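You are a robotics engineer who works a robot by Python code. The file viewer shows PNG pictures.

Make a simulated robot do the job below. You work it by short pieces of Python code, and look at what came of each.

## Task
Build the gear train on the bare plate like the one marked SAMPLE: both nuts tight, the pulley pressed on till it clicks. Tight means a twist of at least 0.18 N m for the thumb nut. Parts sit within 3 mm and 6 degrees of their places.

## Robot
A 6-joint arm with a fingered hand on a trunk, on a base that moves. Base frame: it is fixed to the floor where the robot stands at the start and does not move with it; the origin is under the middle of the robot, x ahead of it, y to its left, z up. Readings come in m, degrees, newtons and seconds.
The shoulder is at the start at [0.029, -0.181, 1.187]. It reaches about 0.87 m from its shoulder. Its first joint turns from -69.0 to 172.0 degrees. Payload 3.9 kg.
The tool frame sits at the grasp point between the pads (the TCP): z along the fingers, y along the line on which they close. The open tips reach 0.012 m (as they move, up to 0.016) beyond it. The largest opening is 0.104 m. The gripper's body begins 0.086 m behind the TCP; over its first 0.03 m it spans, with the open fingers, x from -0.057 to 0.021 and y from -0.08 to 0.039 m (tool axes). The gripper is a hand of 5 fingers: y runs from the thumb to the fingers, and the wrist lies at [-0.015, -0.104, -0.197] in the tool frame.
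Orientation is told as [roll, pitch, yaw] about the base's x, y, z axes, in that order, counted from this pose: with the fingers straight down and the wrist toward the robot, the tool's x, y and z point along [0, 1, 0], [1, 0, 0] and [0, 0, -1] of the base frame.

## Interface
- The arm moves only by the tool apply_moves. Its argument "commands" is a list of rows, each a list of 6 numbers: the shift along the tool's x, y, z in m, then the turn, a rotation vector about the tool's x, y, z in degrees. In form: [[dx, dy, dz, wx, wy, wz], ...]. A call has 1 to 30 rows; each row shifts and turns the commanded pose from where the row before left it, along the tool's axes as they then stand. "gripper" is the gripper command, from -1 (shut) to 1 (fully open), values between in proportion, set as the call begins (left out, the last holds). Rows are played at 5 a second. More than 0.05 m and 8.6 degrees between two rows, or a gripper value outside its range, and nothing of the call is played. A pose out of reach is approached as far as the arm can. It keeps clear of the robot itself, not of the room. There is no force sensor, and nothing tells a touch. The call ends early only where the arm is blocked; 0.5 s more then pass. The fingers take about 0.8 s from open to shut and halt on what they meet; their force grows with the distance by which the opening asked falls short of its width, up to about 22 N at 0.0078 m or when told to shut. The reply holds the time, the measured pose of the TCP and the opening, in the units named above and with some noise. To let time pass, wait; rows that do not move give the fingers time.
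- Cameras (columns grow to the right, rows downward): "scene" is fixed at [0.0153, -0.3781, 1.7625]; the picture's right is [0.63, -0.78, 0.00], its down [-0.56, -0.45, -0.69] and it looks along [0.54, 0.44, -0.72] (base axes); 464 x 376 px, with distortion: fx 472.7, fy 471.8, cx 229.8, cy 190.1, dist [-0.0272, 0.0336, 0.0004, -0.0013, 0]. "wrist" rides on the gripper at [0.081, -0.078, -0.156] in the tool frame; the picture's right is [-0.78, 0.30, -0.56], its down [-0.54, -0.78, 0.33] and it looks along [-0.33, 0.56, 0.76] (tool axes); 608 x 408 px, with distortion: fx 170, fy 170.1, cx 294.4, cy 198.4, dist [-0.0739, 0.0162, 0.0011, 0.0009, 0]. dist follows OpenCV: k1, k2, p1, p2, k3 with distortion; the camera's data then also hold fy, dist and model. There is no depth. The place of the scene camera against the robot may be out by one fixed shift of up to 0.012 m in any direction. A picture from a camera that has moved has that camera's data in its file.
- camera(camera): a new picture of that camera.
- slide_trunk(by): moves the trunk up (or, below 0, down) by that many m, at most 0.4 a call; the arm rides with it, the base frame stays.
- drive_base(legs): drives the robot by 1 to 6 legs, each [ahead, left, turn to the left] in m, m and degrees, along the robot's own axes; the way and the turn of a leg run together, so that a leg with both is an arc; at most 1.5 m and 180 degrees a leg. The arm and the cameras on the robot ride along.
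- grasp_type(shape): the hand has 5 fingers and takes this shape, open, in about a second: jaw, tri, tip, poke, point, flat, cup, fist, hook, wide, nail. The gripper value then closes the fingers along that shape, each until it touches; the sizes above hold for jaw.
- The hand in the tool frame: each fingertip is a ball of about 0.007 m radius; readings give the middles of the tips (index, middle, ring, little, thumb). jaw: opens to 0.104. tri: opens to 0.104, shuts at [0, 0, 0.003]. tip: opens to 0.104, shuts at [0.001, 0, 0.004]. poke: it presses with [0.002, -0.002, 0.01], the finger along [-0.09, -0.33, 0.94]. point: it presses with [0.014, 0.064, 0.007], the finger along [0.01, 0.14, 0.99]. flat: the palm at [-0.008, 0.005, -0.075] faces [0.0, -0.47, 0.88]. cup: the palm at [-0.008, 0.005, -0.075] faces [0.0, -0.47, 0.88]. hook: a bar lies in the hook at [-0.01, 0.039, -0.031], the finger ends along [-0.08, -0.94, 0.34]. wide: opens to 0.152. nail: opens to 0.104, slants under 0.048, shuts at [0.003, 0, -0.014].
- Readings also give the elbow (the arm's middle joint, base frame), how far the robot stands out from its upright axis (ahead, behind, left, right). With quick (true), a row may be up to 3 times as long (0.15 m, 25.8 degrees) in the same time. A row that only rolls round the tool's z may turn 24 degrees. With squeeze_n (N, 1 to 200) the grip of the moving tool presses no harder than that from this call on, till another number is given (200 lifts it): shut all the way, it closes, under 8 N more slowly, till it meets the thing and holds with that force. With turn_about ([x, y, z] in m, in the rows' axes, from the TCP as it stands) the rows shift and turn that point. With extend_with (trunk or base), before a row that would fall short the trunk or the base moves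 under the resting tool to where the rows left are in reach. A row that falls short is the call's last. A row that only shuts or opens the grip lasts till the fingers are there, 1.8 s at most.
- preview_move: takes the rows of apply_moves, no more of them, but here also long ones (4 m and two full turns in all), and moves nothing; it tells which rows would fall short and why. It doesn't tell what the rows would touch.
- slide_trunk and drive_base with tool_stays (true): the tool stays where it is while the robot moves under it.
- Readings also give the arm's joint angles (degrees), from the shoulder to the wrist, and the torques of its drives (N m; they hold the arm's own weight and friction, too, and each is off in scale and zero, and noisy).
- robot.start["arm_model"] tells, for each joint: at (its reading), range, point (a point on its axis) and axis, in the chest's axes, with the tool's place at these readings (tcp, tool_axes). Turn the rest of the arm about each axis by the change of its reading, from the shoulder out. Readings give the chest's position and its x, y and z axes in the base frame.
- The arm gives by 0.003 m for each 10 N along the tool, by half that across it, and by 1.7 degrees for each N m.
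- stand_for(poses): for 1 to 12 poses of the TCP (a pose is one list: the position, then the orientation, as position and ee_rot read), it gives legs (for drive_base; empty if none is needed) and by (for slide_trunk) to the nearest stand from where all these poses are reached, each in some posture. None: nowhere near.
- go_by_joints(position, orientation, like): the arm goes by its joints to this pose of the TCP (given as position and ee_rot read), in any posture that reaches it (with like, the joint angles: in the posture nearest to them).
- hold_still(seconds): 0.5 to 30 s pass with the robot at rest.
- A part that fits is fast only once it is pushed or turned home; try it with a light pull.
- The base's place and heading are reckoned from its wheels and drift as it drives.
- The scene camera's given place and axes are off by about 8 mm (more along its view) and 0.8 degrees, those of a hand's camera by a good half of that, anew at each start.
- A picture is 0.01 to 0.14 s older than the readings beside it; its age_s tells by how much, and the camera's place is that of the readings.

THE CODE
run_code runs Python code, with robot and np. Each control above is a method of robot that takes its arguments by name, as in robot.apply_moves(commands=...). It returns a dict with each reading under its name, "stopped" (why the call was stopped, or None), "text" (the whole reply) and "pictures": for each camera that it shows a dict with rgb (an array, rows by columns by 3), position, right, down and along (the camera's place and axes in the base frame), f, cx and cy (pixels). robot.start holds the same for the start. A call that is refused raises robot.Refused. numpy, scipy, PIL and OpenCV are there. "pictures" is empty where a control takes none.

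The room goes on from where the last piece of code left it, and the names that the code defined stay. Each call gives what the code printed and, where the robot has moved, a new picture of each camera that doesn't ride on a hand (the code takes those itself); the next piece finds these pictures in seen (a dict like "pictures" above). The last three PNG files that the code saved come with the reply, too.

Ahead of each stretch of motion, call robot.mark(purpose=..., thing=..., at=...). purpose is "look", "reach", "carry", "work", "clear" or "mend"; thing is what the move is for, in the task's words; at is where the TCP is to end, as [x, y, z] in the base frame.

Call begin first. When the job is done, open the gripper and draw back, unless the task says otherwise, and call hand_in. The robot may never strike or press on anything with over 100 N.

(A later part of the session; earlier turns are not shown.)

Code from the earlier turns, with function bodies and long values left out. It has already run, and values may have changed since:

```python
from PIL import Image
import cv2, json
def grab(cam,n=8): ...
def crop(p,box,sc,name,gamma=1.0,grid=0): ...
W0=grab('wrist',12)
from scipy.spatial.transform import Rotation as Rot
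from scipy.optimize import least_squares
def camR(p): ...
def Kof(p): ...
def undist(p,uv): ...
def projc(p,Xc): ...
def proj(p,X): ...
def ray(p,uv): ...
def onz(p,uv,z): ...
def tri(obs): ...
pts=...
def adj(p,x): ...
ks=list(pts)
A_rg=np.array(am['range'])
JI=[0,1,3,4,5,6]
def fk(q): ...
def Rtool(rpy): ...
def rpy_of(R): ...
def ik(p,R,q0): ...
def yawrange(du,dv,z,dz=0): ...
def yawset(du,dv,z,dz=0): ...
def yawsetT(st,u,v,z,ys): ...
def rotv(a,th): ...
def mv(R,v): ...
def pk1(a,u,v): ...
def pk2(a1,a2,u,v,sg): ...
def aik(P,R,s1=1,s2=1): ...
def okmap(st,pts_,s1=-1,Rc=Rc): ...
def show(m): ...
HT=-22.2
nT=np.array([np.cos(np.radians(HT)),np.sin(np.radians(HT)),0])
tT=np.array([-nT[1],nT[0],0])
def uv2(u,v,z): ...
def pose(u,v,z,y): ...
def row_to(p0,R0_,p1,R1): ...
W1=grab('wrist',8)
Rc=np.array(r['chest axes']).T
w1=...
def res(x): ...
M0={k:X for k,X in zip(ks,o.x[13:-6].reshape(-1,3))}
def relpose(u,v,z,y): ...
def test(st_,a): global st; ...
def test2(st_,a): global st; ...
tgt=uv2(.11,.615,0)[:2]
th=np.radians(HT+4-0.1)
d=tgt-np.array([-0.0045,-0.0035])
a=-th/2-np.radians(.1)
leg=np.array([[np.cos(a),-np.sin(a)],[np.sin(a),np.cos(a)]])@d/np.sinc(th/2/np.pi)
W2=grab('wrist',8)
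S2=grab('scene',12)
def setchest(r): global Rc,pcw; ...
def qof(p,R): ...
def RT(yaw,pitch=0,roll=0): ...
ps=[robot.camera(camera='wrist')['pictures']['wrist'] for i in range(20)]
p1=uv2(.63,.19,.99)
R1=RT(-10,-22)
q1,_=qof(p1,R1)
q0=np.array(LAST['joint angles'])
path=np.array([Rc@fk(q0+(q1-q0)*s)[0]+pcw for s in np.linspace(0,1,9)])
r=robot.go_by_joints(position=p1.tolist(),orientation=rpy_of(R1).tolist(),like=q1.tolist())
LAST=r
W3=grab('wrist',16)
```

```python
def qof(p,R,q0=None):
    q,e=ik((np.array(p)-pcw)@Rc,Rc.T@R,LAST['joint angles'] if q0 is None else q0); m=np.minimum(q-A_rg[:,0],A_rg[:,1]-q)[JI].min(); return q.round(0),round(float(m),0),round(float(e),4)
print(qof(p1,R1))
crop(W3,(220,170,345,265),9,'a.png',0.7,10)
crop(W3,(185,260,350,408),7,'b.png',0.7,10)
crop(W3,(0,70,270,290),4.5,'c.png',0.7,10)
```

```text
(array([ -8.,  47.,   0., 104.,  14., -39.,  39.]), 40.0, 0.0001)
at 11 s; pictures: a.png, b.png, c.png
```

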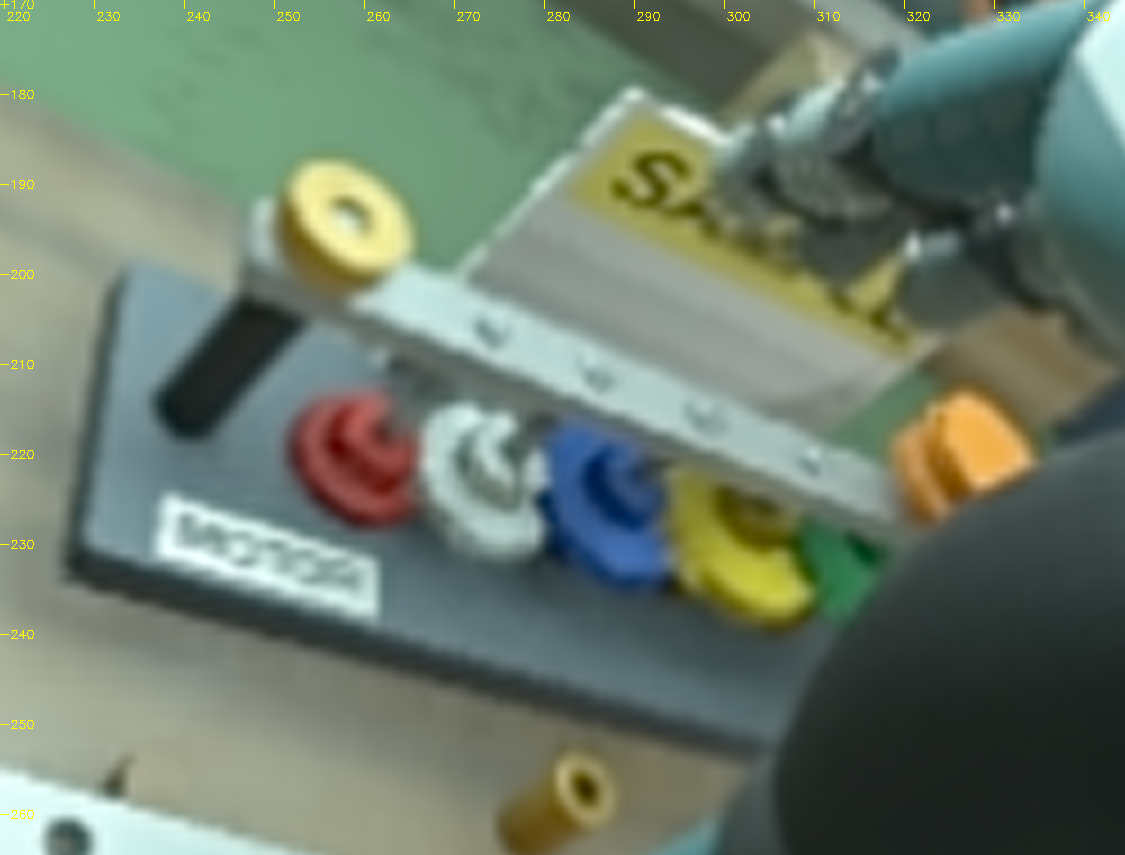

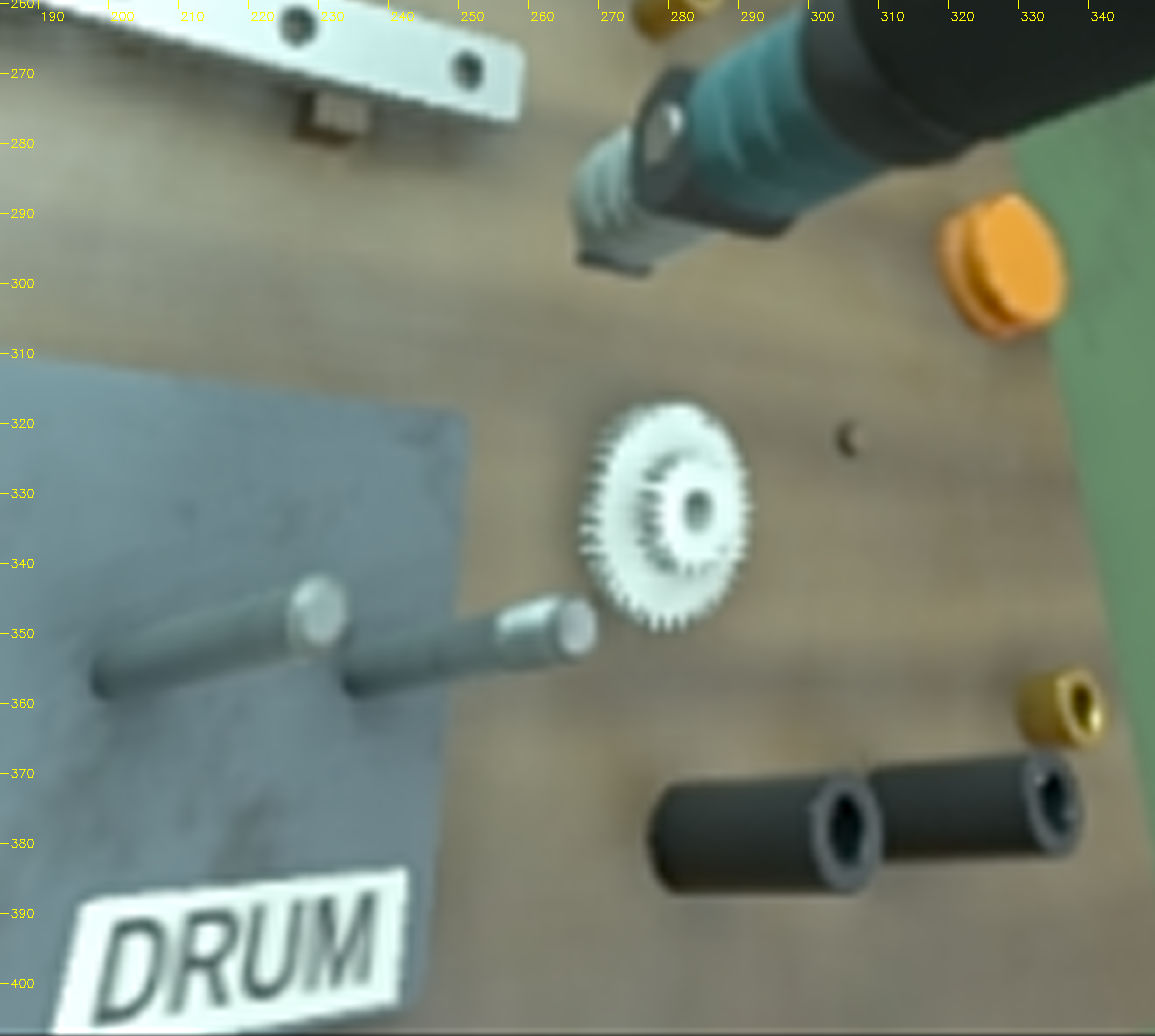

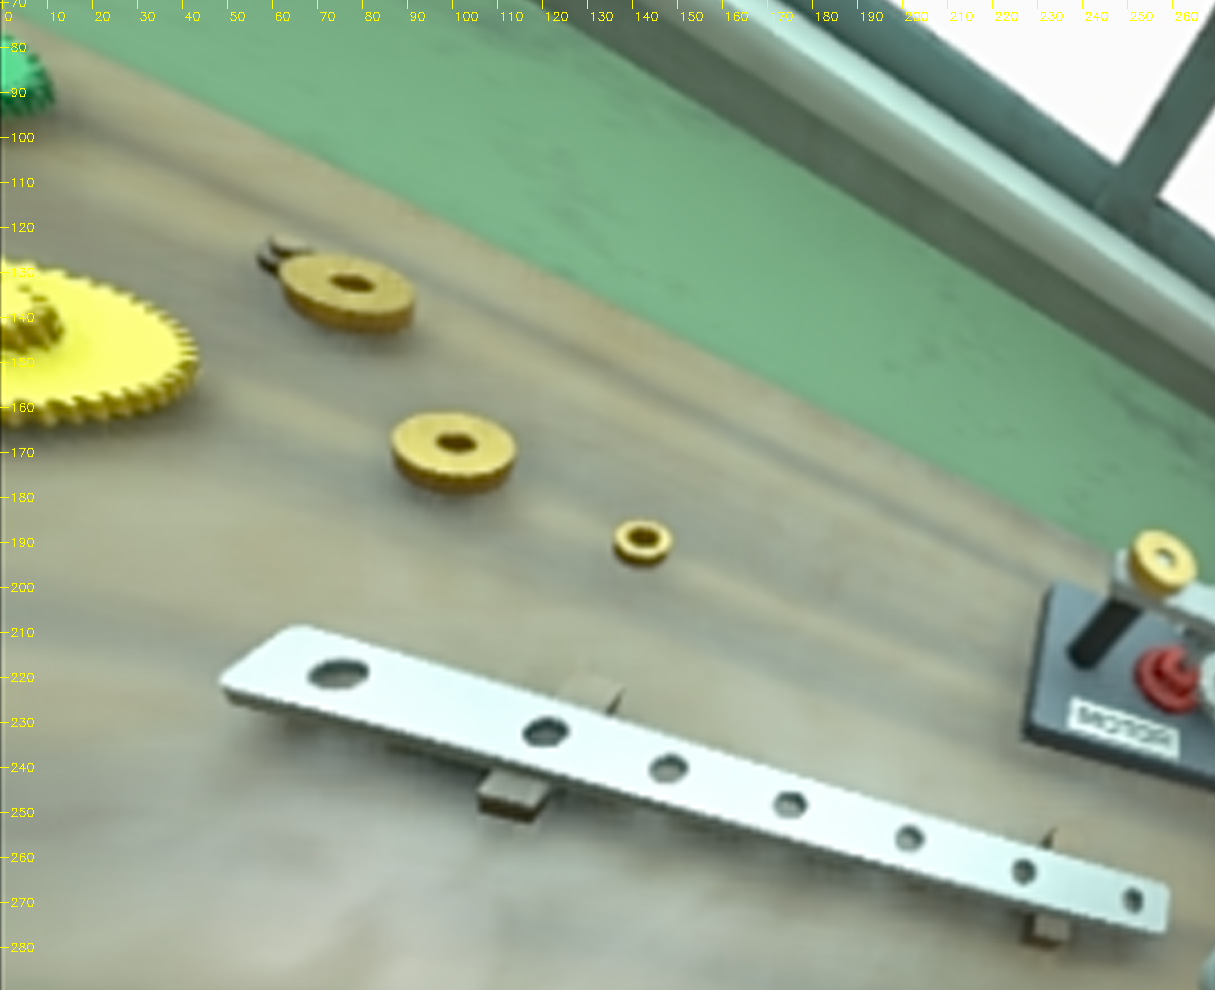

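```python
from scipy.spatial.transform import Slerp
CMD=[p1.copy(),R1.copy()]; LOG=[]
def meas(r=None):
    r=r or LAST; return np.array(r['position']),Rtool(r['ee_rot'])
def U(X): X=np.asarray(X); return np.stack([X@nT,X@tT,X[...,2]],-1)
def after(r,quiet=False):
    global LAST
    LAST=r; setchest(r); p,R=meas(r); LOG.append((CMD[0].copy(),CMD[1].copy(),{k:v for k,v in r.items() if k not in('pictures','text')}))
    if not quiet: print('t',r['time_s'],'uvz',U(p),'rpy',r['ee_rot'],'err mm',(U(p-CMD[0])*1000).round(1),'deg',U(Rot.from_matrix(R@CMD[1].T).as_rotvec(degrees=True)).round(2),'gap',r['finger_gap'],'q',r['joint angles'],'STOP '+str(r['stopped']) if r['stopped'] else '')
    return r
def mkpath(wps,v=.035,w=7.,blend=.02,ease=True):
    # wps: list of (p,R[,v]); corners are rounded; returns poses one per row
    P=[CMD[0]]+[np.array(x[0],float) for x in wps]; Rs=[CMD[1]]+[x[1] for x in wps]; V=[x[2] if len(x)>2 else v for x in wps]
    dur=[max(np.linalg.norm(P[i+1]-P[i])/V[i],np.degrees(Rot.from_matrix(Rs[i].T@Rs[i+1]).magnitude())/w,1e-3) for i in range(len(wps))]
    Tk=np.r_[0,np.cumsum(dur)]; sl=Slerp(Tk,Rot.from_matrix(np.array(Rs))); P=np.array(P)
    k=1.0 if (ease and Tk[-1]>1.5) else 0; n=int(np.ceil(Tk[-1]+k-1e-6)); out=[]
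    for i in range(1,n+1):
        t=i/n*(Tk[-1]+k); ts=np.clip(t-np.linspace(0,k,9),0,Tk[-1])
        out.append((np.array([np.interp(ts,Tk,P[:,j]).mean() for j in range(3)]),sl(ts).mean().as_matrix()))
    return out
def rows_of(path):
    rows=[];p,R=CMD
    for p2,R2 in path: rows.append(row_to(p,R,p2,R2)); p,R=p2,R2
    return rows
def check(wps,**k):
    rows=rows_of(mkpath(wps,**k)); t=robot.preview_move(commands=rows)['text']; print(len(rows),'rows:',t.split('\n')[0]); return 'would fall short' not in t
def go(wps,grip=None,sq=None,hold=0,pre=0,quiet=False,**k):
    path=mkpath(wps,**k); rows=[[0.]*6]*pre+rows_of(path)+[[0.]*6]*hold
    t=robot.preview_move(commands=rows)['text']
    if 'would fall short' in t: raise Exception(t)
    kw={}
    if grip is not None: kw['gripper']=float(grip)
    if sq is not None: kw['squeeze_n']=sq
    r=robot.apply_moves(commands=rows,**kw); CMD[0],CMD[1]=path[-1][0].copy(),path[-1][1].copy()
    return after(r,quiet)
def G(gap): return 2*gap/.104-1
p2=uv2(.53,.31,.955);R2=RT(35)
print(W3['position'],U(W3['position']),qof(p2,R2),check([(p2,R2)]))
robot.mark(purpose='reach',thing='first shaft',at=uv2(.504,.457,.9).tolist())
r=after(robot.grasp_type(shape='tri')); print(r['fingertips'])
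W3b=grab('wrist',8)
r=go([(p2,R2)],grip=G(.03)); print(r['text'])
W4=grab('wrist',16); S4=grab('scene',8)
crop(W4,(0,0,608,408),2,'a.png',0.8)
crop(W4,(220,160,400,320),6,'b.png',0.7,10)
```

```text
9 rows: every row is in reach
[0.589  0.076  1.1057] [0.5166 0.2929 1.1057] (array([-11.,  54.,   0., 118.,  59., -59., -10.]), 26.0, 0.0) True
t 11.5 uvz [0.6303 0.1893 0.9896] rpy [0.0, -21.9, -32.4] err mm [ 0.3 -0.7 -0.4] deg [ 0.02  0.1  -0.2 ] gap 0.1022 q [-7.7, 46.7, 0.0, 104.4, 13.0, -40.5, 39.4] 
[[0.0078, 0.0581, 0.0034], [-0.0086, 0.0589, 0.0038], [-0.0245, -0.0065, -0.0523], [-0.0367, -0.0092, -0.056], [-0.0006, -0.0594, 0.0024]]
t 14.0 uvz [0.5284 0.3117 0.9546] rpy [-0.2, -0.1, 13.1] err mm [-1.6  1.7 -0.4] deg [-0.11 -0.2   0.3 ] gap 0.0297 q [-11.0, 54.1, 0.0, 119.4, 58.4, -59.9, -9.2] 
time_s: 14.0
position: [0.607, 0.0889, 0.9546]
ee_rot: [-0.2, -0.1, 13.1]
finger_gap: 0.0297
shape: tri
fingertips: [[0.0091, 0.0224, 0.0036], [-0.0086, 0.0214, 0.0045], [-0.0245, -0.0072, -0.0553], [-0.037, -0.0078, -0.0618], [-0.0008, -0.0233, 0.0032]]
joint angles: [-11.0, 54.1, 0.0, 119.4, 58.4, -59.9, -9.2]
joint torques: [5.36, 10.57, 1.75, 3.93, -0.88, 0.9, 0.08]
elbow: [0.201, 0.1119, 1.1445]
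joints allow a turn about the tool's z of: [130.0, -70.0]
trunk travel left (down, up): [-0.443, 0.014]
robot x, y, heading: [0.3401, 0.5396, -18.7]
stands out: [0.457, 0.313, 0.291, 0.533]
chest position: [0.311, 0.5447, 1.3394]
chest axes: [[0.9483, -0.3173, -0.0009], [0.3173, 0.9483, 0.0036], [-0.0003, -0.0037, 1.0]]
at 14 s; pictures: scene, a.png, b.png
```

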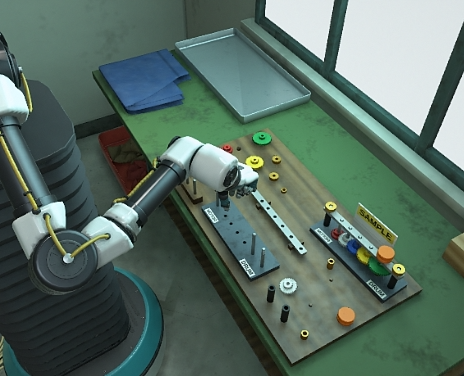

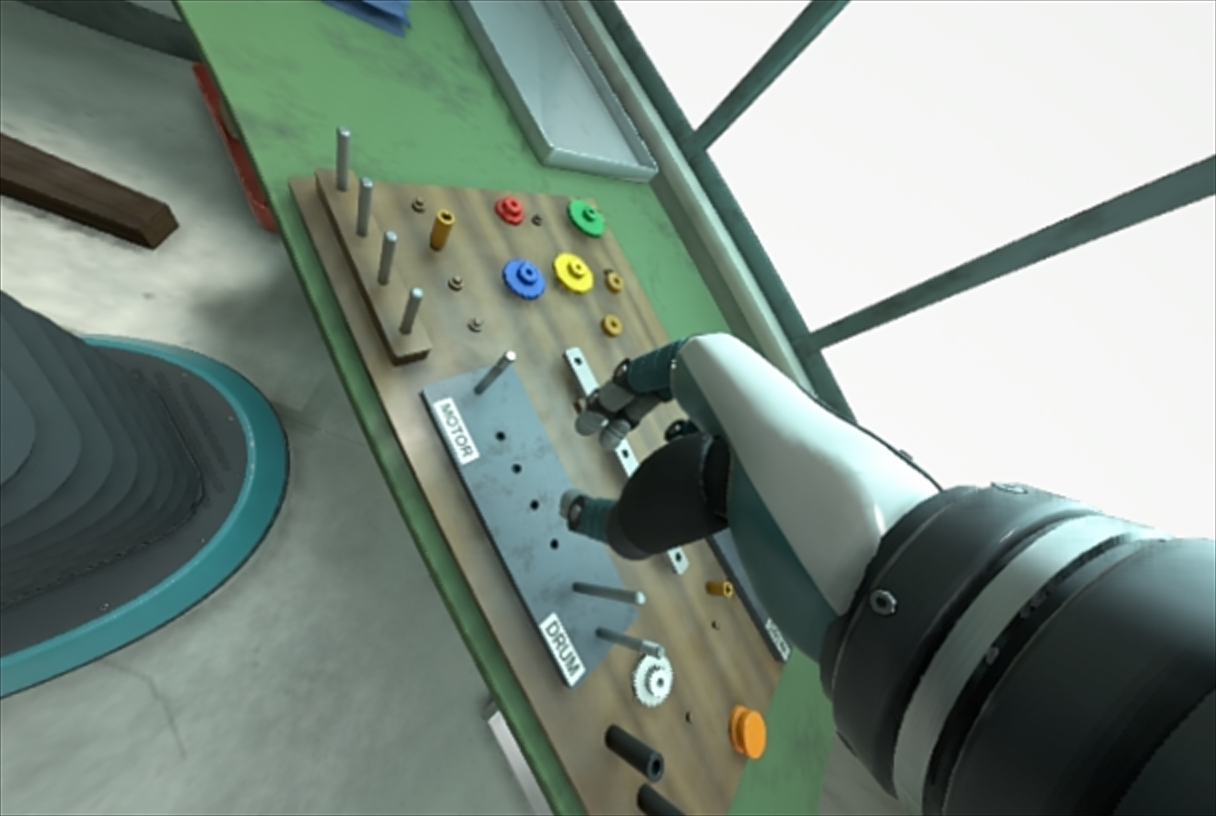

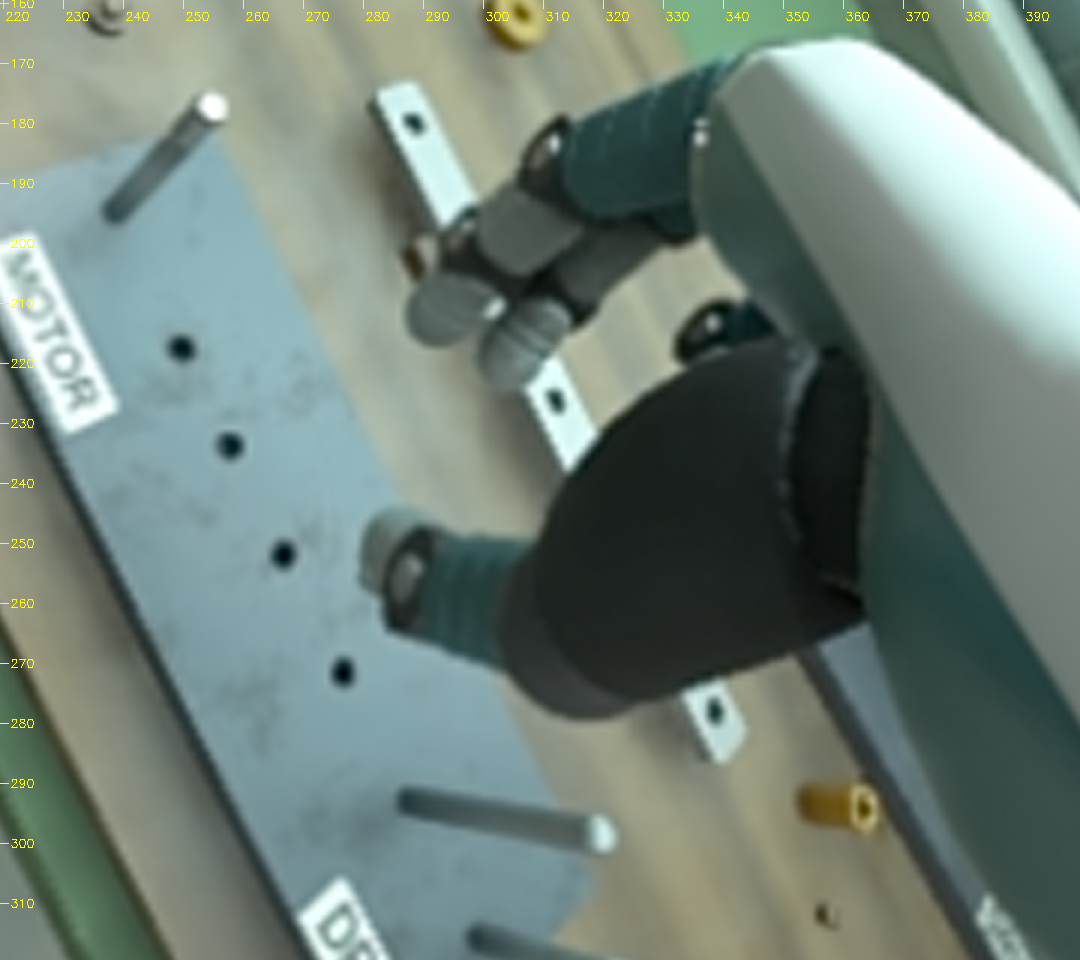

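```python
from scipy.ndimage import gaussian_filter, binary_dilation, binary_erosion
VIEWS={'S':S2,'W0':W0,'W1':W1,'W2':W2,'W3':W3,'W4':W4}
CAL={'m':np.zeros(6),'s':np.zeros(6),'odo':np.zeros(3),'v':{}}
def cam(p,name=None,cal=None):
    cal=cal or CAL; q=dict(p); R=camR(p); c=np.array(p['position'],float)
    if p['f']>300: R=Rot.from_rotvec(cal['s'][3:]).as_matrix()@R; c=c+cal['s'][:3]
    else:
        c=c+R@cal['m'][:3]; R=R@Rot.from_rotvec(cal['m'][3:]).as_matrix()
        if name in('W0','W1'):
            Rz=Rot.from_rotvec([0,0,cal['odo'][2]]).as_matrix(); c=Rz@c+[*cal['odo'][:2],0]; R=Rz@R
        if name in cal['v']:
            d=cal['v'][name]; c=c+d[:3]; R=Rot.from_rotvec(d[3:]).as_matrix()@R
    q['position']=c; q['right'],q['down'],q['along']=R.T; return q
OBS={}
for k in ks:
    OBS[('S',k)]=(np.array(pts[k][0]),.4); OBS[('W0',k)]=(np.array(pts[k][1]),.5); OBS[('W1',k)]=(np.array(w1[k]),.5)
man={'W3':{'h2':(59.7,360.5),'h3':(116.2,356),'h4':(161.7,355),'drumtop':(229.5,346.6),'postBtop':(266.3,348.9),'white':(283.8,332),'sl1':(305,377.8),'sl2':(334.4,373.8),'sp2':(338.3,360),'sp3':(284,256.6),'sp1':(142,188.4),'n1':(77.2,132),'n2':(100.2,167.3),'b0':(74.3,218.6),'b6':(251,269),'sn1':(258,193),'pul':(330,296)},
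'W4':{'h1':(249.2,217),'h2':(257.3,233.3),'h3':(266.2,251.4),'h4':(276.2,271),'drumtop':(319,298),'postAtop':(254.2,176.8),'b0':(288,179.3),'b6':(338.2,277.5),'sp3':(363,293.8),'n2':(305.8,161.5),'sp4':(222,107.5),'red':(256.5,102.5),'blue':(263.5,136),'yel':(288.5,134),'green':(296,107),'white':(329.5,340.5),'pul':(375.5,365.5),'sl1':(327.5,383.5)},
'W2':{'h1':(198.5,229),'h4':(221,243),'b0':(208,201.5),'b6':(252.5,231.5),'white':(256,256),'pul':(285.5,256),'green':(191.5,151),'red':(168.5,168.5),'blue':(184,187.5),'yel':(196,175),'sp4':(156.5,190.5)}}
for v in man:
    for k,uv in man[v].items(): OBS[(v,k)]=(np.array(uv,float),.6)
PT={k:X.copy() for k,X in M0.items()}
def bundle(sp=.0003,sr=.0008,extra=None,verbose=True,minobs=1):
    global CAL
    vs=[v for v in VIEWS if VIEWS[v]['f']<300 and any(a==v for a,_ in OBS)]; kk=sorted({k for _,k in OBS}); n=len(vs)
    byv={v:[k for a,k in OBS if a==v] for v in VIEWS}; byv={v:l for v,l in byv.items() if l}
    ix={v:[kk.index(k) for k in l] for v,l in byv.items()}; uv={v:np.array([OBS[(v,k)][0] for k in l]) for v,l in byv.items()}; sg={v:np.array([OBS[(v,k)][1] for k in l])[:,None] for v,l in byv.items()}
    X0=np.array([PT[k] for k in kk])
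    def unp(x): return {'m':x[:6],'s':x[6:12],'odo':x[12:15],'v':{v:x[15+6*i:21+6*i] for i,v in enumerate(vs)}},x[15+6*n:].reshape(-1,3)
    def res(x):
        c,X=unp(x); r=[((proj(cam(VIEWS[v],v,c),X[ix[v]])-uv[v])/sg[v]).ravel() for v in byv]
        r+=[c['m'][:3]/.004,c['m'][3:]/.007,c['s'][:3]/.02,c['s'][3:]/.02,c['odo']/[.02,.02,.02],(x[15:15+6*n].reshape(-1,6)/([sp]*3+[sr]*3)).ravel(),((X-X0)/.03).ravel()]
        if extra: r.append(extra(c,dict(zip(kk,X))))
        return np.concatenate(r)
    x0=np.r_[CAL['m'],CAL['s'],CAL['odo'],np.concatenate([CAL['v'].get(v,np.zeros(6)) for v in vs]),X0.ravel()]
    o=least_squares(res,x0,loss='soft_l1',f_scale=2.,x_scale=1e-3,max_nfev=30); CAL,X=unp(o.x); PT.update(zip(kk,X))
    sd=np.sqrt(np.diag(np.linalg.inv(o.jac.T@o.jac)))
    if verbose:
        print('cost',o.cost,'n',len(OBS)); print('mount mm',CAL['m'][:3]*1e3,'+-',sd[:3]*1e3,'deg',np.degrees(CAL['m'][3:]),'+-',np.degrees(sd[3:6])); print('scene',CAL['s'],'odo',CAL['odo'])
        for v in byv:
            e=proj(cam(VIEWS[v],v),X[ix[v]])-uv[v]; d=CAL['v'].get(v,np.zeros(6))
            print(v,'rms',np.sqrt((e**2).mean()).round(2),'d mm',(d[:3]*1e3).round(2),'deg',np.degrees(d[3:]).round(3),[(k,x.round(1).tolist()) for k,x,s in zip(byv[v],e,sg[v]) if np.abs(x).max()>3*s])
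    return dict(zip(kk,sd[15+6*n:].reshape(-1,3)))
sd=bundle()
for k in sd: print(k,U(PT[k]),(sd[k]*1e3).round(1))
```

```text
cost 19.409604392617467 n 124
mount mm [-2.5877 -0.1848  2.2445] +- [1.3872 2.2018 2.3213] deg [-0.0825  0.343  -0.4001] +- [0.145  0.1308 0.2462]
scene [ 0.0036  0.0204 -0.003  -0.0162 -0.006  -0.0138] odo [-0.0011  0.0103 -0.0064]
S rms 0.11 d mm [0. 0. 0.] deg [0. 0. 0.] []
W0 rms 0.15 d mm [0.09 0.09 0.11] deg [ 0.041 -0.039 -0.018] []
W1 rms 0.15 d mm [-0.09 -0.09 -0.08] deg [-0.048  0.047  0.017] []
W2 rms 0.28 d mm [-0.02 -0.03  0.02] deg [-0.007  0.002 -0.011] []
W3 rms 0.19 d mm [ 0.03 -0.01 -0.04] deg [0.    0.008 0.014] []
W4 rms 0.27 d mm [-0.01  0.03 -0.02] deg [ 0.007 -0.01  -0.   ] []
b0 [0.6426 0.3878 0.8578] [2.  2.1 3.3]
b6 [0.6409 0.1721 0.859 ] [1.3 2.  3.2]
bc [ 0.4663 -0.0472  0.8476] [3.4 2.4 9.2]
blue [0.6359 0.4882 0.8595] [2.5 2.7 3.5]
drumtop [0.5357 0.2184 0.9266] [0.9 1.7 3.1]
green [0.7793 0.5648 0.8623] [3.4 3.3 3.5]
h1 [0.5366 0.3526 0.8513] [1.6 1.9 3.5]
h2 [0.5357 0.3228 0.8529] [1.2 1.8 3.3]
h3 [0.5355 0.2911 0.8528] [1.2 1.7 3.3]
h4 [0.5355 0.2562 0.8527] [1.1 1.7 3.3]
n1 [0.7671 0.4681 0.853 ] [3.7 2.6 3.7]
n2 [0.725  0.4164 0.851 ] [2.7 2.4 3.4]
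postAtop [0.536  0.3926 0.9203] [1.8 2.1 3.3]
postBtop [0.535  0.1775 0.9198] [0.9 1.8 3.2]
pul [ 0.6269 -0.0157  0.8558] [1.3 2.2 3.3]
red [0.6656 0.5755 0.856 ] [3.  3.1 3.6]
sl1 [0.5096 0.1008 0.8881] [0.9 1.8 3.2]
sl2 [0.5094 0.0463 0.8873] [1.  1.9 3.3]
sn1 [0.7427 0.2066 0.923 ] [1.7 2.4 3.1]
sn2 [ 0.7607 -0.0081  0.9213] [10.   2.7 12.3]
sp1 [0.7214 0.3621 0.8464] [2.5 2.3 3.5]
sp2 [ 0.524  -0.0077  0.8541] [1.2 2.  3.4]
sp3 [0.6794 0.1068 0.8629] [1.4 2.2 3.2]
sp4 [0.5678 0.542  0.8742] [2.5 2.9 3.6]
white [0.5604 0.1078 0.8571] [1.  1.9 3.3]
yel [0.7059 0.4878 0.8596] [2.8 2.8 3.4]
at 14 s; pictures: none, as the robot has not moved
```

```python
def axR(a):
    a=np.array(a,float); a/=np.linalg.norm(a); v=np.cross([0,0,1.],a); s=np.linalg.norm(v)
    return np.eye(3) if s<1e-9 else Rot.from_rotvec(v/s*np.arctan2(s,a[2])).as_matrix()
def cast(o,D,prims):
    # prims: dict(c=origin,a=axis,z0,z1,r,ri,[mask]) or dict(ball=c,r) ; returns id,(b1,b2) ; id 0 = background, 3i+1 top, 3i+2 side, 3i+3 bore
    n=len(D); best=np.full(n,9.); ID=np.zeros(n,int); B=np.zeros((n,2))
    for i,P in enumerate(prims):
        if 'ball' in P:
            w=P['ball']-o; b=D@w; q=b*b-w@w+P['r']**2; t=b-np.sqrt(np.maximum(q,0)); h=(q>0)&(t<best)
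            N=(D[h]*t[h,None]-w)/P['r']; e1=np.cross(w,[0,0,1.]); e1/=np.linalg.norm(e1); e2=np.cross(w,e1); e2/=np.linalg.norm(e2)
            best[h]=t[h]; ID[h]=3*i+1; B[h]=np.c_[N@e1,N@e2]; continue
        R=axR(P.get('a',(0,0,1))); oo=R.T@(o-P['c']); d=D@R; r=P['r']; ri=P.get('ri',0)
        t=(P['z1']-oo[2])/d[:,2]; x=oo[0]+t*d[:,0]; y=oo[1]+t*d[:,1]; r2=x*x+y*y
        h=(r2<r*r)&(t<best)&(t>0); best[h]=t[h]; inner=r2[h]<ri*ri; ID[h]=np.where(inner,3*i+3,3*i+1); B[h]=np.c_[x[h],y[h]]/np.where(inner,max(ri,1e-9),r)[:,None]
        if P['z1']-P['z0']>1e-6:
            a=d[:,0]**2+d[:,1]**2; b=oo[0]*d[:,0]+oo[1]*d[:,1]; q=b*b-a*(oo[0]**2+oo[1]**2-r*r); t=(-b-np.sqrt(np.maximum(q,0)))/a; z=oo[2]+t*d[:,2]
            h=(q>0)&(z>P['z0'])&(z<P['z1'])&(t<best)&(t>0); best[h]=t[h]; ID[h]=3*i+2; e=np.array([-oo[1],oo[0]]); e/=np.linalg.norm(e)
            B[h]=np.c_[((oo[0]+t[h]*d[h,0])*e[0]+(oo[1]+t[h]*d[h,1])*e[1])/r,(z[h]-P['z0'])/(P['z1']-P['z0'])*2-1]
    return ID,B,best
def bbox(c,prims,m):
    th=np.linspace(0,2*np.pi,16); Q=[]
    for P in prims:
        if P.get('mask') or P.get('ctx'): continue
        if 'ball' in P: Q.append(P['ball']+np.r_[np.eye(3),-np.eye(3)]*P['r']*1.2); continue
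        R=axR(P.get('a',(0,0,1)))
        for z in(P['z0'],P['z1']): Q.append(P['c']+np.c_[P['r']*np.cos(th),P['r']*np.sin(th),0*th+z]@R.T)
    uv=proj(c,np.concatenate(Q)); H,W=c['rgb'].shape[:2]
    return max(0,int(uv[:,0].min()-m)),max(0,int(uv[:,1].min()-m)),min(W,int(uv[:,0].max()+m+2)),min(H,int(uv[:,1].max()+m+2))
SS=5
PSF={'w':(.75,.0),'s':(.6,.0)}
class Patch:
    def __init__(s,c,prims,m=3,mask=None,psf=None):
        s.c=c; s.box=x0,y0,x1,y1=bbox(c,prims,m+3); s.h,s.w=y1-y0,x1-x0; s.psf=psf or PSF['s' if c['f']>300 else 'w']
        gx,gy=np.meshgrid((np.arange(s.w*SS)+.5)/SS-.5+x0,(np.arange(s.h*SS)+.5)/SS-.5+y0); rs=np.random.RandomState(0)
        s.D=ray(c,np.c_[gx.ravel(),gy.ravel()]+(rs.rand(gx.size,2)-.5)/SS); s.g=np.c_[(gx.ravel()-(x0+x1)/2)/s.w*2,(gy.ravel()-(y0+y1)/2)/s.h*2]
        s.I=np.array(c['rgb'][y0:y1,x0:x1],float); ID,_,_=cast(c['position'],s.D,prims); pid=(ID-1)//3
        cov=lambda l:(np.isin(pid,l)&(ID>0)).reshape(s.h,SS,s.w,SS).mean((1,3))>0.1
        s.M=cov([i for i,P in enumerate(prims) if not(P.get('mask') or P.get('ctx'))]); s.M=cv2.distanceTransform((~s.M).astype(np.uint8),cv2.DIST_L2,5)<=m
        s.M&=~binary_dilation(cov([i for i,P in enumerate(prims) if P.get('mask')]),iterations=1)
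        if mask is not None: s.M&=~mask[y0:y1,x0:x1]
        s.W=np.ones(s.M.sum())
    def model(s,prims,full=False):
        ID,B,_=cast(s.c['position'],s.D,prims); cols=[];reg=[]
        for i in np.unique(ID):
            m=(ID==i).astype(np.float32)
            if i==0: cols+=[m,m*s.g[:,0],m*s.g[:,1]]; reg+=[1e-3,.1,.1]
            elif i%3==2: cols+=[m,m*B[:,0],m*B[:,1],m*(B[:,0]**2-.33)]; reg+=[1e-2,.3,.3,.3]
            else: cols+=[m,m*B[:,0],m*B[:,1]]; k=prims[(i-1)//3].get('reg',1.); reg+=[1e-2,k,k]
        A=[]
        for x in cols:
            x=cv2.GaussianBlur(x.reshape(s.h*SS,s.w*SS).astype(np.float32),(0,0),s.psf[0]*SS,borderType=cv2.BORDER_REPLICATE)[SS//2::SS,SS//2::SS]
            if s.psf[1]: x=x+s.psf[1]*(x-cv2.GaussianBlur(x,(0,0),s.psf[2],borderType=cv2.BORDER_REPLICATE))
            A.append(x)
        A=np.stack(A,-1).astype(float); Am=A[s.M]*s.W[:,None]; Y=s.I[s.M]*s.W[:,None]
        co=np.linalg.solve(Am.T@Am+np.diag(reg)**2,Am.T@Y)
        return A@co if full else (Am@co-Y)
def fit(cams,fn,x0,step,prior=None,m=3,masks=None,rounds=2,psf=None,it=5):
    x=np.array(x0,float); step=np.array(step,float)*np.ones(len(x)); x0=x.copy(); pr=np.array(prior if prior is not None else step*50,float)*np.ones(len(x))
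    for rd in range(rounds):
        Ps=[Patch(c,fn(x),m,None if masks is None else masks[i],psf) for i,c in enumerate(cams)]
        for k in range(it):
            es=[P.model(fn(x)) for P in Ps]
            if k in(2,4) or (rd and k==0):
                for P,e in zip(Ps,es):
                    a=np.linalg.norm(e,axis=1)/P.W; sc=max(np.median(a)*3,8); P.W=1/np.sqrt(1+(a/sc)**2)
                es=[P.model(fn(x)) for P in Ps]
            sg=[max(np.sqrt((e**2).mean()),2.)*4 for e in es]
            f=lambda y:np.concatenate([P.model(fn(y)).ravel()/s_ for P,s_ in zip(Ps,sg)])
            e=np.concatenate([e.ravel()/s_ for e,s_ in zip(es,sg)]); J=np.array([(f(x+d)-f(x-d))/(2*d.sum()) for d in np.diag(step)]).T
            H=J.T@J+np.diag(1/pr**2); dx=-np.linalg.solve(H,J.T@e+(x-x0)/pr**2); x=x+dx
            if (np.abs(dx)<step*.1).all() and k>=2: break
    return x,np.sqrt(np.diag(np.linalg.inv(H))),Ps,np.array(sg)/4
def viz(Ps,prims,sc=8):
    out=[]
    for P in Ps:
        Mo=P.model(prims,True); Mo[~P.M]=P.I[~P.M]*.35; im=np.concatenate([P.I,Mo,128+2*(P.I-Mo)*P.M[...,None]],1)
        out.append(crop(im,(0,0,im.shape[1],im.shape[0]),sc,None,.8))
    return out
def sheet(ims,name,W=1400):
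    rows=[[]];w=0
    for im in ims:
        if w+im.shape[1]>W and rows[-1]: rows.append([]);w=0
        rows[-1].append(im); w+=im.shape[1]+6
    Wd=max(sum(i.shape[1]+6 for i in r) for r in rows); H=sum(max(i.shape[0] for i in r)+6 for r in rows); o=np.zeros((H,Wd,3),np.uint8); y=0
    for r in rows:
        x=0
        for im in r: o[y:y+im.shape[0],x:x+im.shape[1]]=im; x+=im.shape[1]+6
        y+=max(i.shape[0] for i in r)+6
    Image.fromarray(o).save(name)
def hole(X,r,reg=1.): return [dict(c=np.array(X),z0=0,z1=0,r=r,reg=reg)]
for vn in('W4','S'):
  c=cam(VIEWS[vn],vn); X=PT['h3']
  for psf in[(.5,0),(.7,0),(.9,0),(.7,.5,1.2),(.9,.5,1.2),(.9,1,1.2),(1.1,1,1.2),(.7,.5,2),(.9,.5,2),(.9,1,2),(1.1,1,2)]:
    fn=lambda x:hole([x[0],x[1],X[2]],x[2]); x,s_,Ps,rms=fit([c],fn,[X[0],X[1],.0035],.0002,psf=psf,m=4); print(vn,psf,(x*1e3).round(2),(s_*1e3).round(2),np.sqrt((Ps[0].model(fn(x))**2).mean()).round(2))
```

```text
W4 (0.5, 0) [606.02  66.05   3.78] [0.15 0.15 0.09] 5.41
W4 (0.7, 0) [605.96  66.03   3.68] [0.15 0.15 0.09] 4.61
W4 (0.9, 0) [606.03  65.95   3.56] [0.15 0.18 0.15] 4.96
W4 (0.7, 0.5, 1.2) [606.    66.1    3.82] [0.15 0.14 0.09] 4.77
W4 (0.9, 0.5, 1.2) [605.97  66.05   3.71] [0.15 0.17 0.1 ] 4.39
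W4 (0.9, 1, 1.2) [606.01  66.08   3.8 ] [0.15 0.15 0.09] 4.3
W4 (1.1, 1, 1.2) [606.01  65.99   3.59] [0.18 0.2  0.15] 4.96
W4 (0.7, 0.5, 2) [606.01  66.12   3.82] [0.16 0.16 0.09] 4.58
W4 (0.9, 0.5, 2) [605.95  66.09   3.72] [0.17 0.19 0.1 ] 4.34
W4 (0.9, 1, 2) [605.99  66.13   3.81] [0.18 0.18 0.1 ] 4.25
W4 (1.1, 1, 2) [606.02  66.02   3.55] [0.2  0.21 0.14] 4.77
S (0.5, 0) [605.1   64.82   3.79] [0.2  0.17 0.17] 3.14
S (0.7, 0) [605.17  64.89   2.88] [0.23 0.17 0.36] 3.24
numpy/_core/fromnumeric.py:3860: RuntimeWarning: Mean of empty slice.
  return _methods._mean(a, axis=axis, dtype=dtype,
numpy/_core/_methods.py:144: RuntimeWarning: invalid value encountered in scalar divide
  ret = ret.dtype.type(ret / rcount)
code28:68: RuntimeWarning: Mean of empty slice.
  sg=[max(np.sqrt((e**2).mean()),2.)*4 for e in es]
code28:95: RuntimeWarning: Mean of empty slice.
  fn=lambda x:hole([x[0],x[1],X[2]],x[2]); x,s_,Ps,rms=fit([c],fn,[X[0],X[1],.0035],.0002,psf=psf,m=4); print(vn,psf,(x*1e3).round(2),(s_*1e3).round(2),np.sqrt((Ps[0].model(fn(x))**2).mean()).round(2))
S (0.9, 0) [605.76  67.18   3.5 ] [10. 10. 10.] nan
S (0.7, 0.5, 1.2) [605.12  64.87   3.55] [0.14 0.18 0.22] 3.36
S (0.9, 0.5, 1.2) [605.29  64.96   1.67] [0.14 0.16 0.58] 3.72
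S (0.9, 1, 1.2) [605.2   64.96   2.43] [0.13 0.14 0.43] 3.53
S (1.1, 1, 1.2) [605.33  65.09   0.95] [0.31 0.16 0.52] 4.64
S (0.7, 0.5, 2) [605.13  64.94   3.38] [0.18 0.23 0.27] 3.56
S (0.9, 0.5, 2) [605.24  64.89   1.42] [0.13 0.15 0.59] 3.84
S (0.9, 1, 2) [605.25  64.92   1.69] [0.17 0.16 0.65] 3.76
S (1.1, 1, 2) [602.43  66.59   4.82] [2.94 4.04 2.79] 10.99
at 14 s; pictures: none, as the robot has not moved
```

```python
PSF={'w':(.85,.8,1.5),'s':(.55,0)}
def polymask(polys,shape=(408,608),d=1):
    m=np.zeros(shape,np.uint8)
    for p in polys: cv2.fillPoly(m,[np.array(p,np.int32)],1)
    return binary_dilation(m>0,iterations=d) if d else m>0
BODY=[(338,170),(362,165),(400,190),(470,243),(505,241),(608,270),(608,408),(436,408),(410,340),(412,318),(383,305),(363,262),(340,272),(322,270),(308,255),(312,238),(330,221),(332,212),(345,209),(335,195)]
OPEN=[BODY,[(297,186),(306,176),(342,168),(340,210),(318,207),(300,198)],[(266,284),(280,268),(302,257),(320,260),(322,281),(298,293),(277,300),(266,298)]]
G30=[BODY,[(286,213),(296,195),(308,180),(342,168),(336,200),(306,225),(299,222)],[(279,250),(285,244),(310,248),(340,272),(316,280),(282,263)]]
MASK={'W0':polymask(OPEN),'W1':polymask(OPEN),'W2':polymask(OPEN),'W3':polymask(OPEN),'W4':polymask(G30),'S':None}
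def visible(vn,X,r=3):
    c=cam(VIEWS[vn],vn); Xc=(X-c['position'])@camR(c)
    if Xc[2]<.05 or np.hypot(*Xc[:2])/Xc[2]>2.3: return False
    u,v=proj(c,X)[0]; H,W=c['rgb'].shape[:2]
    if not(r+4<u<W-r-4 and r+4<v<H-r-4): return False
    m=MASK.get(vn); return m is None or not m[int(v)-r:int(v)+r+1,int(u)-r:int(u)+r+1].any()
# bar holes lie at the plate's spacing
vv=np.array([PT[k]@tT for k in('postAtop','h1','h2','h3','h4','drumtop','postBtop')]); fr=(vv-vv[0])/(vv[-1]-vv[0])
for i in range(1,6): PT[f'b{i}']=PT['b0']+(PT['b6']-PT['b0'])*fr[i]
def obs_hole(vn,k,r=.00375,m=2.5,reg=1.,sig=.12):
    c=cam(VIEWS[vn],vn); X=PT[k]; fn=lambda x:hole([x[0],x[1],X[2]],r,reg); st=np.linalg.norm(X-c['position'])/c['f']*.12
    x,s_,Ps,rms=fit([c],fn,X[:2],st,m=m,masks=[MASK.get(vn)]); OBS[(vn,k)]=(proj(c,[x[0],x[1],X[2]])[0],sig); return viz(Ps,fn(x),5)[0]
ims=[]
for vn in VIEWS:
    for k in['h1','h2','h3','h4']+[f'b{i}' for i in range(7)]:
        if visible(vn,PT[k]):
            im=obs_hole(vn,k,m=2.5 if k[0]=='h' else 1.5,reg=1 if k[0]=='h' else .2,sig=.1 if k[0]=='h' else .2)
            if vn in('W3','W4'): ims.append(im)
sheet(ims,'a.png'); sd=bundle()
for k in sd:
    if k[0] in 'hb': print(k,U(PT[k]))
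```

```text
cost 63.29878226670041 n 151
mount mm [-3.9469 -0.2104  3.3577] +- [1.1901 2.0325 2.2138] deg [-0.1461  0.3404 -0.7104] +- [0.1155 0.1056 0.2225]
scene [ 0.0142  0.0247 -0.0019 -0.0195  0.0009 -0.0105] odo [ 0.0038  0.0136 -0.0062]
S rms 0.13 d mm [0. 0. 0.] deg [0. 0. 0.] []
W0 rms 0.15 d mm [0.07 0.03 0.13] deg [ 0.036 -0.032 -0.021] []
W1 rms 0.19 d mm [-0.07 -0.03 -0.15] deg [-0.035  0.065  0.02 ] []
W2 rms 0.34 d mm [-0.07 -0.02  0.05] deg [-0.01   0.009 -0.003] [('b0', [-0.8, 0.2]), ('b1', [0.6, 0.8])]
W3 rms 0.19 d mm [ 0.05 -0.09 -0.17] deg [-0.01  -0.004  0.017] []
W4 rms 0.31 d mm [0.01 0.1  0.13] deg [ 0.008 -0.018 -0.01 ] []
b0 [0.6409 0.3862 0.8575]
b1 [0.641  0.3459 0.8577]
b2 [0.6407 0.3166 0.858 ]
b3 [0.6404 0.2846 0.8591]
b4 [0.6406 0.2502 0.8588]
b5 [0.6403 0.2125 0.8589]
b6 [0.6402 0.1722 0.8596]
bc [ 0.4671 -0.0448  0.8505]
blue [0.6335 0.4873 0.8593]
h1 [0.5362 0.3511 0.851 ]
h2 [0.5359 0.3223 0.8518]
h3 [0.5358 0.2903 0.852 ]
h4 [0.5357 0.2556 0.8525]
at 14 s; pictures: a.png
```

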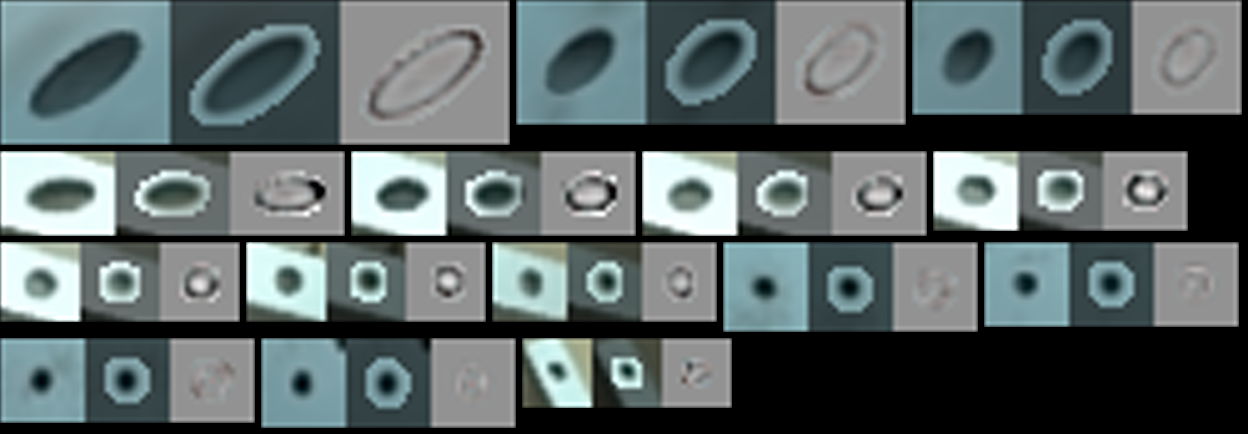

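```python
def extra(c,X):
    r=[]
    for grp,s_ in((['h1','h2','h3','h4'],.00003),([f'b{i}' for i in range(7)],.00005)):
        Z=np.array([X[k] for k in grp]); r+=list((Z[:,2]-Z[:,2].mean())/s_); d=Z[-1]-Z[0]; n_=np.array([-d[1],d[0],0]); n_/=np.linalg.norm(n_); r+=list((Z[1:-1]-Z[0])@n_/s_)
    h=np.array([X[f'h{i}'] for i in range(1,5)]); b=np.array([X[f'b{i}'] for i in range(1,5)])
    r+=list((np.linalg.norm(np.diff(h,axis=0),axis=1)-np.linalg.norm(np.diff(b,axis=0),axis=1))/.00005)
    r.append((X['postAtop'][2]-X['postBtop'][2])/.0001); r.append((X['sl1'][2]-X['sl2'][2])/.0001); r.append((X['n1'][2]-X['n2'][2])/.0001)
    return np.array(r)
for vn,k in[('W3','h2'),('W3','h3'),('W3','h4'),('W4','h1'),('W4','h3'),('W3','b0'),('W3','b1'),('W3','b2'),('W3','b3'),('W3','b4'),('W3','b5'),('W3','b6')]:
    c=cam(VIEWS[vn],vn); X=PT[k]; x,s_,Ps,rms=fit([c],lambda x:hole([x[0],x[1],X[2]],x[2],.3),[X[0],X[1],.004],.00015,m=2); print(vn,k,(x[2]*1e3).round(2),rms)
for vn in VIEWS:
    for k in['h1','h2','h3','h4']+[f'b{i}' for i in range(7)]:
        if visible(vn,PT[k],4 if vn!='W2' else 3): obs_hole(vn,k,r=.004 if k[0]=='h' else .0042,m=2.5 if k[0]=='h' else 1.5,reg=1 if k[0]=='h' else .4,sig=(.1 if k[0]=='h' else .2)*(2 if vn in('W0','W1','W2') else 1))
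sd=bundle(extra=extra)
for k in sd: print(k,U(PT[k]))
```

```text
W3 h2 4.03 [3.2039]
W3 h3 4.01 [3.0942]
W3 h4 3.99 [2.]
W4 h1 3.84 [3.0309]
W4 h3 3.73 [3.557]
W3 b0 4.28 [5.6726]
W3 b1 4.45 [7.7629]
W3 b2 4.41 [7.1213]
W3 b3 4.42 [6.9004]
W3 b4 4.4 [5.6765]
W3 b5 4.34 [6.7046]
W3 b6 4.36 [4.7856]
cost 41.64133358584055 n 151
mount mm [-3.0627  1.0247  4.3917] +- [1.1498 2.0439 2.2218] deg [-0.1498  0.3814 -0.3668] +- [0.118  0.1086 0.1883]
scene [ 0.0102  0.0212 -0.0034 -0.0148 -0.0006 -0.0147] odo [ 0.0002  0.013  -0.0053]
S rms 0.14 d mm [0. 0. 0.] deg [0. 0. 0.] []
W0 rms 0.16 d mm [0.09 0.07 0.11] deg [ 0.045 -0.031 -0.019] []
W1 rms 0.18 d mm [-0.09 -0.07 -0.1 ] deg [-0.044  0.062  0.018] []
W2 rms 0.25 d mm [-0.15 -0.07 -0.  ] deg [-0.016  0.041 -0.019] []
W3 rms 0.18 d mm [ 0.09 -0.07 -0.19] deg [-0.012 -0.001  0.037] []
W4 rms 0.37 d mm [0.05 0.14 0.18] deg [ 0.027 -0.044 -0.015] [('h4', [-0.3, 0.1])]
b0 [0.6416 0.3844 0.858 ]
b1 [0.6414 0.3439 0.858 ]
b2 [0.6413 0.3153 0.858 ]
b3 [0.6411 0.2836 0.858 ]
b4 [0.641  0.2489 0.858 ]
b5 [0.6408 0.2112 0.858 ]
b6 [0.6406 0.1708 0.858 ]
bc [ 0.4662 -0.0458  0.8483]
blue [0.6345 0.4855 0.8608]
drumtop [0.5359 0.2184 0.9266]
green [0.7769 0.5614 0.8633]
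h1 [0.5367 0.35   0.8518]
h2 [0.5365 0.3213 0.8518]
h3 [0.5363 0.2896 0.8518]
h4 [0.536  0.255  0.8518]
n1 [0.7648 0.4646 0.8541]
n2 [0.7217 0.4126 0.8541]
postAtop [0.5358 0.3917 0.9202]
postBtop [0.5353 0.1779 0.9202]
pul [ 0.6262 -0.0146  0.8556]
red [0.664  0.572  0.8572]
sl1 [0.5099 0.1016 0.8876]
sl2 [0.5098 0.0475 0.8876]
sn1 [0.7412 0.2063 0.923 ]
sn2 [ 0.76   -0.0069  0.9202]
sp1 [0.7189 0.3596 0.8486]
sp2 [ 0.5242 -0.0063  0.8538]
sp3 [0.6784 0.1073 0.8628]
sp4 [0.5671 0.5388 0.8755]
white [0.5602 0.1085 0.8572]
yel [0.7041 0.4851 0.8606]
at 14 s; pictures: none, as the robot has not moved
```

```python
ZP=PT['h2'][2]; ZB=ZP-.008
def cyl(x,y,z0,z1,r,ri=0,**k): return dict(c=np.array([x,y,0.]),z0=z0,z1=z1,r=r,ri=ri,**k)
def dims(k,vns,fn,x0,m=2.5,sc=5,st=.0002):
    cs=[cam(VIEWS[v],v) for v in vns]; x,s_,Ps,rms=fit(cs,fn,x0,st,m=m,masks=[MASK.get(v) for v in vns],prior=.004,rounds=3)
    print(k,vns,'uv',U(np.r_[x[:2],0])[:2],(x[2:]*1e3).round(1),'+-',(s_*1e3).round(2),'rms',rms.round(1)); return x,viz(Ps,fn(x),sc)
ims=[];D={}
for k,vns,r0,ri in[('drumtop',['W3','W4','S'],.0038,0),('postAtop',['W4','S'],.003,0)]:
    X=PT[k]; D[k],im=dims(k,vns,lambda x:[cyl(x[0],x[1],ZP+x[2],ZP+x[3],x[4])],[X[0],X[1],0,X[2]-ZP,r0],sc=4); ims+=im
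for k,vns,r0,ri in[('sp1',['W3','S'],.0065,.004),('sp2',['W3','S'],.0065,.004),('sp3',['W3','W4','S'],.0065,.004),('sp4',['W4','S'],.0065,.004),('sl1',['W4','S'],.007,.004),('n2',['W3','W4','S'],.012,.003)]:
    X=PT[k]; D[k],im=dims(k,vns,lambda x:[cyl(x[0],x[1],ZB+x[2],ZB+x[3],x[4],x[5])],[X[0],X[1],0,X[2]-ZB,r0,ri],sc=4); ims+=im
sheet(ims,'a.png')
crop(W4,(135,50,325,200),6,'b.png',0.7,10)
```

```text
drumtop ['W3', 'W4', 'S'] uv [0.5359 0.2172] [-1.7 73.7  3.5] +- [0.06 0.12 0.39 0.26 0.05] rms [4.7 6.3 7.2]
postAtop ['W4', 'S'] uv [0.5367 0.3907] [-2.  67.4  3.3] +- [0.32 0.09 0.82 0.44 0.1 ] rms [7.2 9.1]
sp1 ['W3', 'S'] uv [0.72   0.3591] [-4.5  2.8  7.1  4.7] +- [0.38 0.06 0.48 0.45 0.14 0.11] rms [6.3 9. ]
sp2 ['W3', 'S'] uv [ 0.5241 -0.0082] [-5.4 10.5  7.2  4.6] +- [0.13 0.08 0.49 0.19 0.16 0.16] rms [6.4 8.7]
sp3 ['W3', 'W4', 'S'] uv [0.6787 0.105 ] [-5.2 18.   7.1  4.2] +- [0.12 0.15 0.38 0.19 0.16 0.24] rms [ 4.   5.9 11.3]
sp4 ['W4', 'S'] uv [0.566  0.5365] [-4.1 33.4  6.8  4.1] +- [0.38 0.25 0.51 0.46 0.16 0.25] rms [6.5 5.1]
sl1 ['W4', 'S'] uv [0.5105 0.1001] [-5.  43.   7.7  4.1] +- [0.04 0.16 0.22 0.19 0.05 0.13] rms [3.2 8.8]
n2 ['W3', 'W4', 'S'] uv [0.724  0.4129] [-5.2  6.7 12.8  4.2] +- [0.27 0.06 0.45 0.27 0.05 0.07] rms [ 6.3  5.7 10.1]
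at 14 s; pictures: a.png, b.png
```

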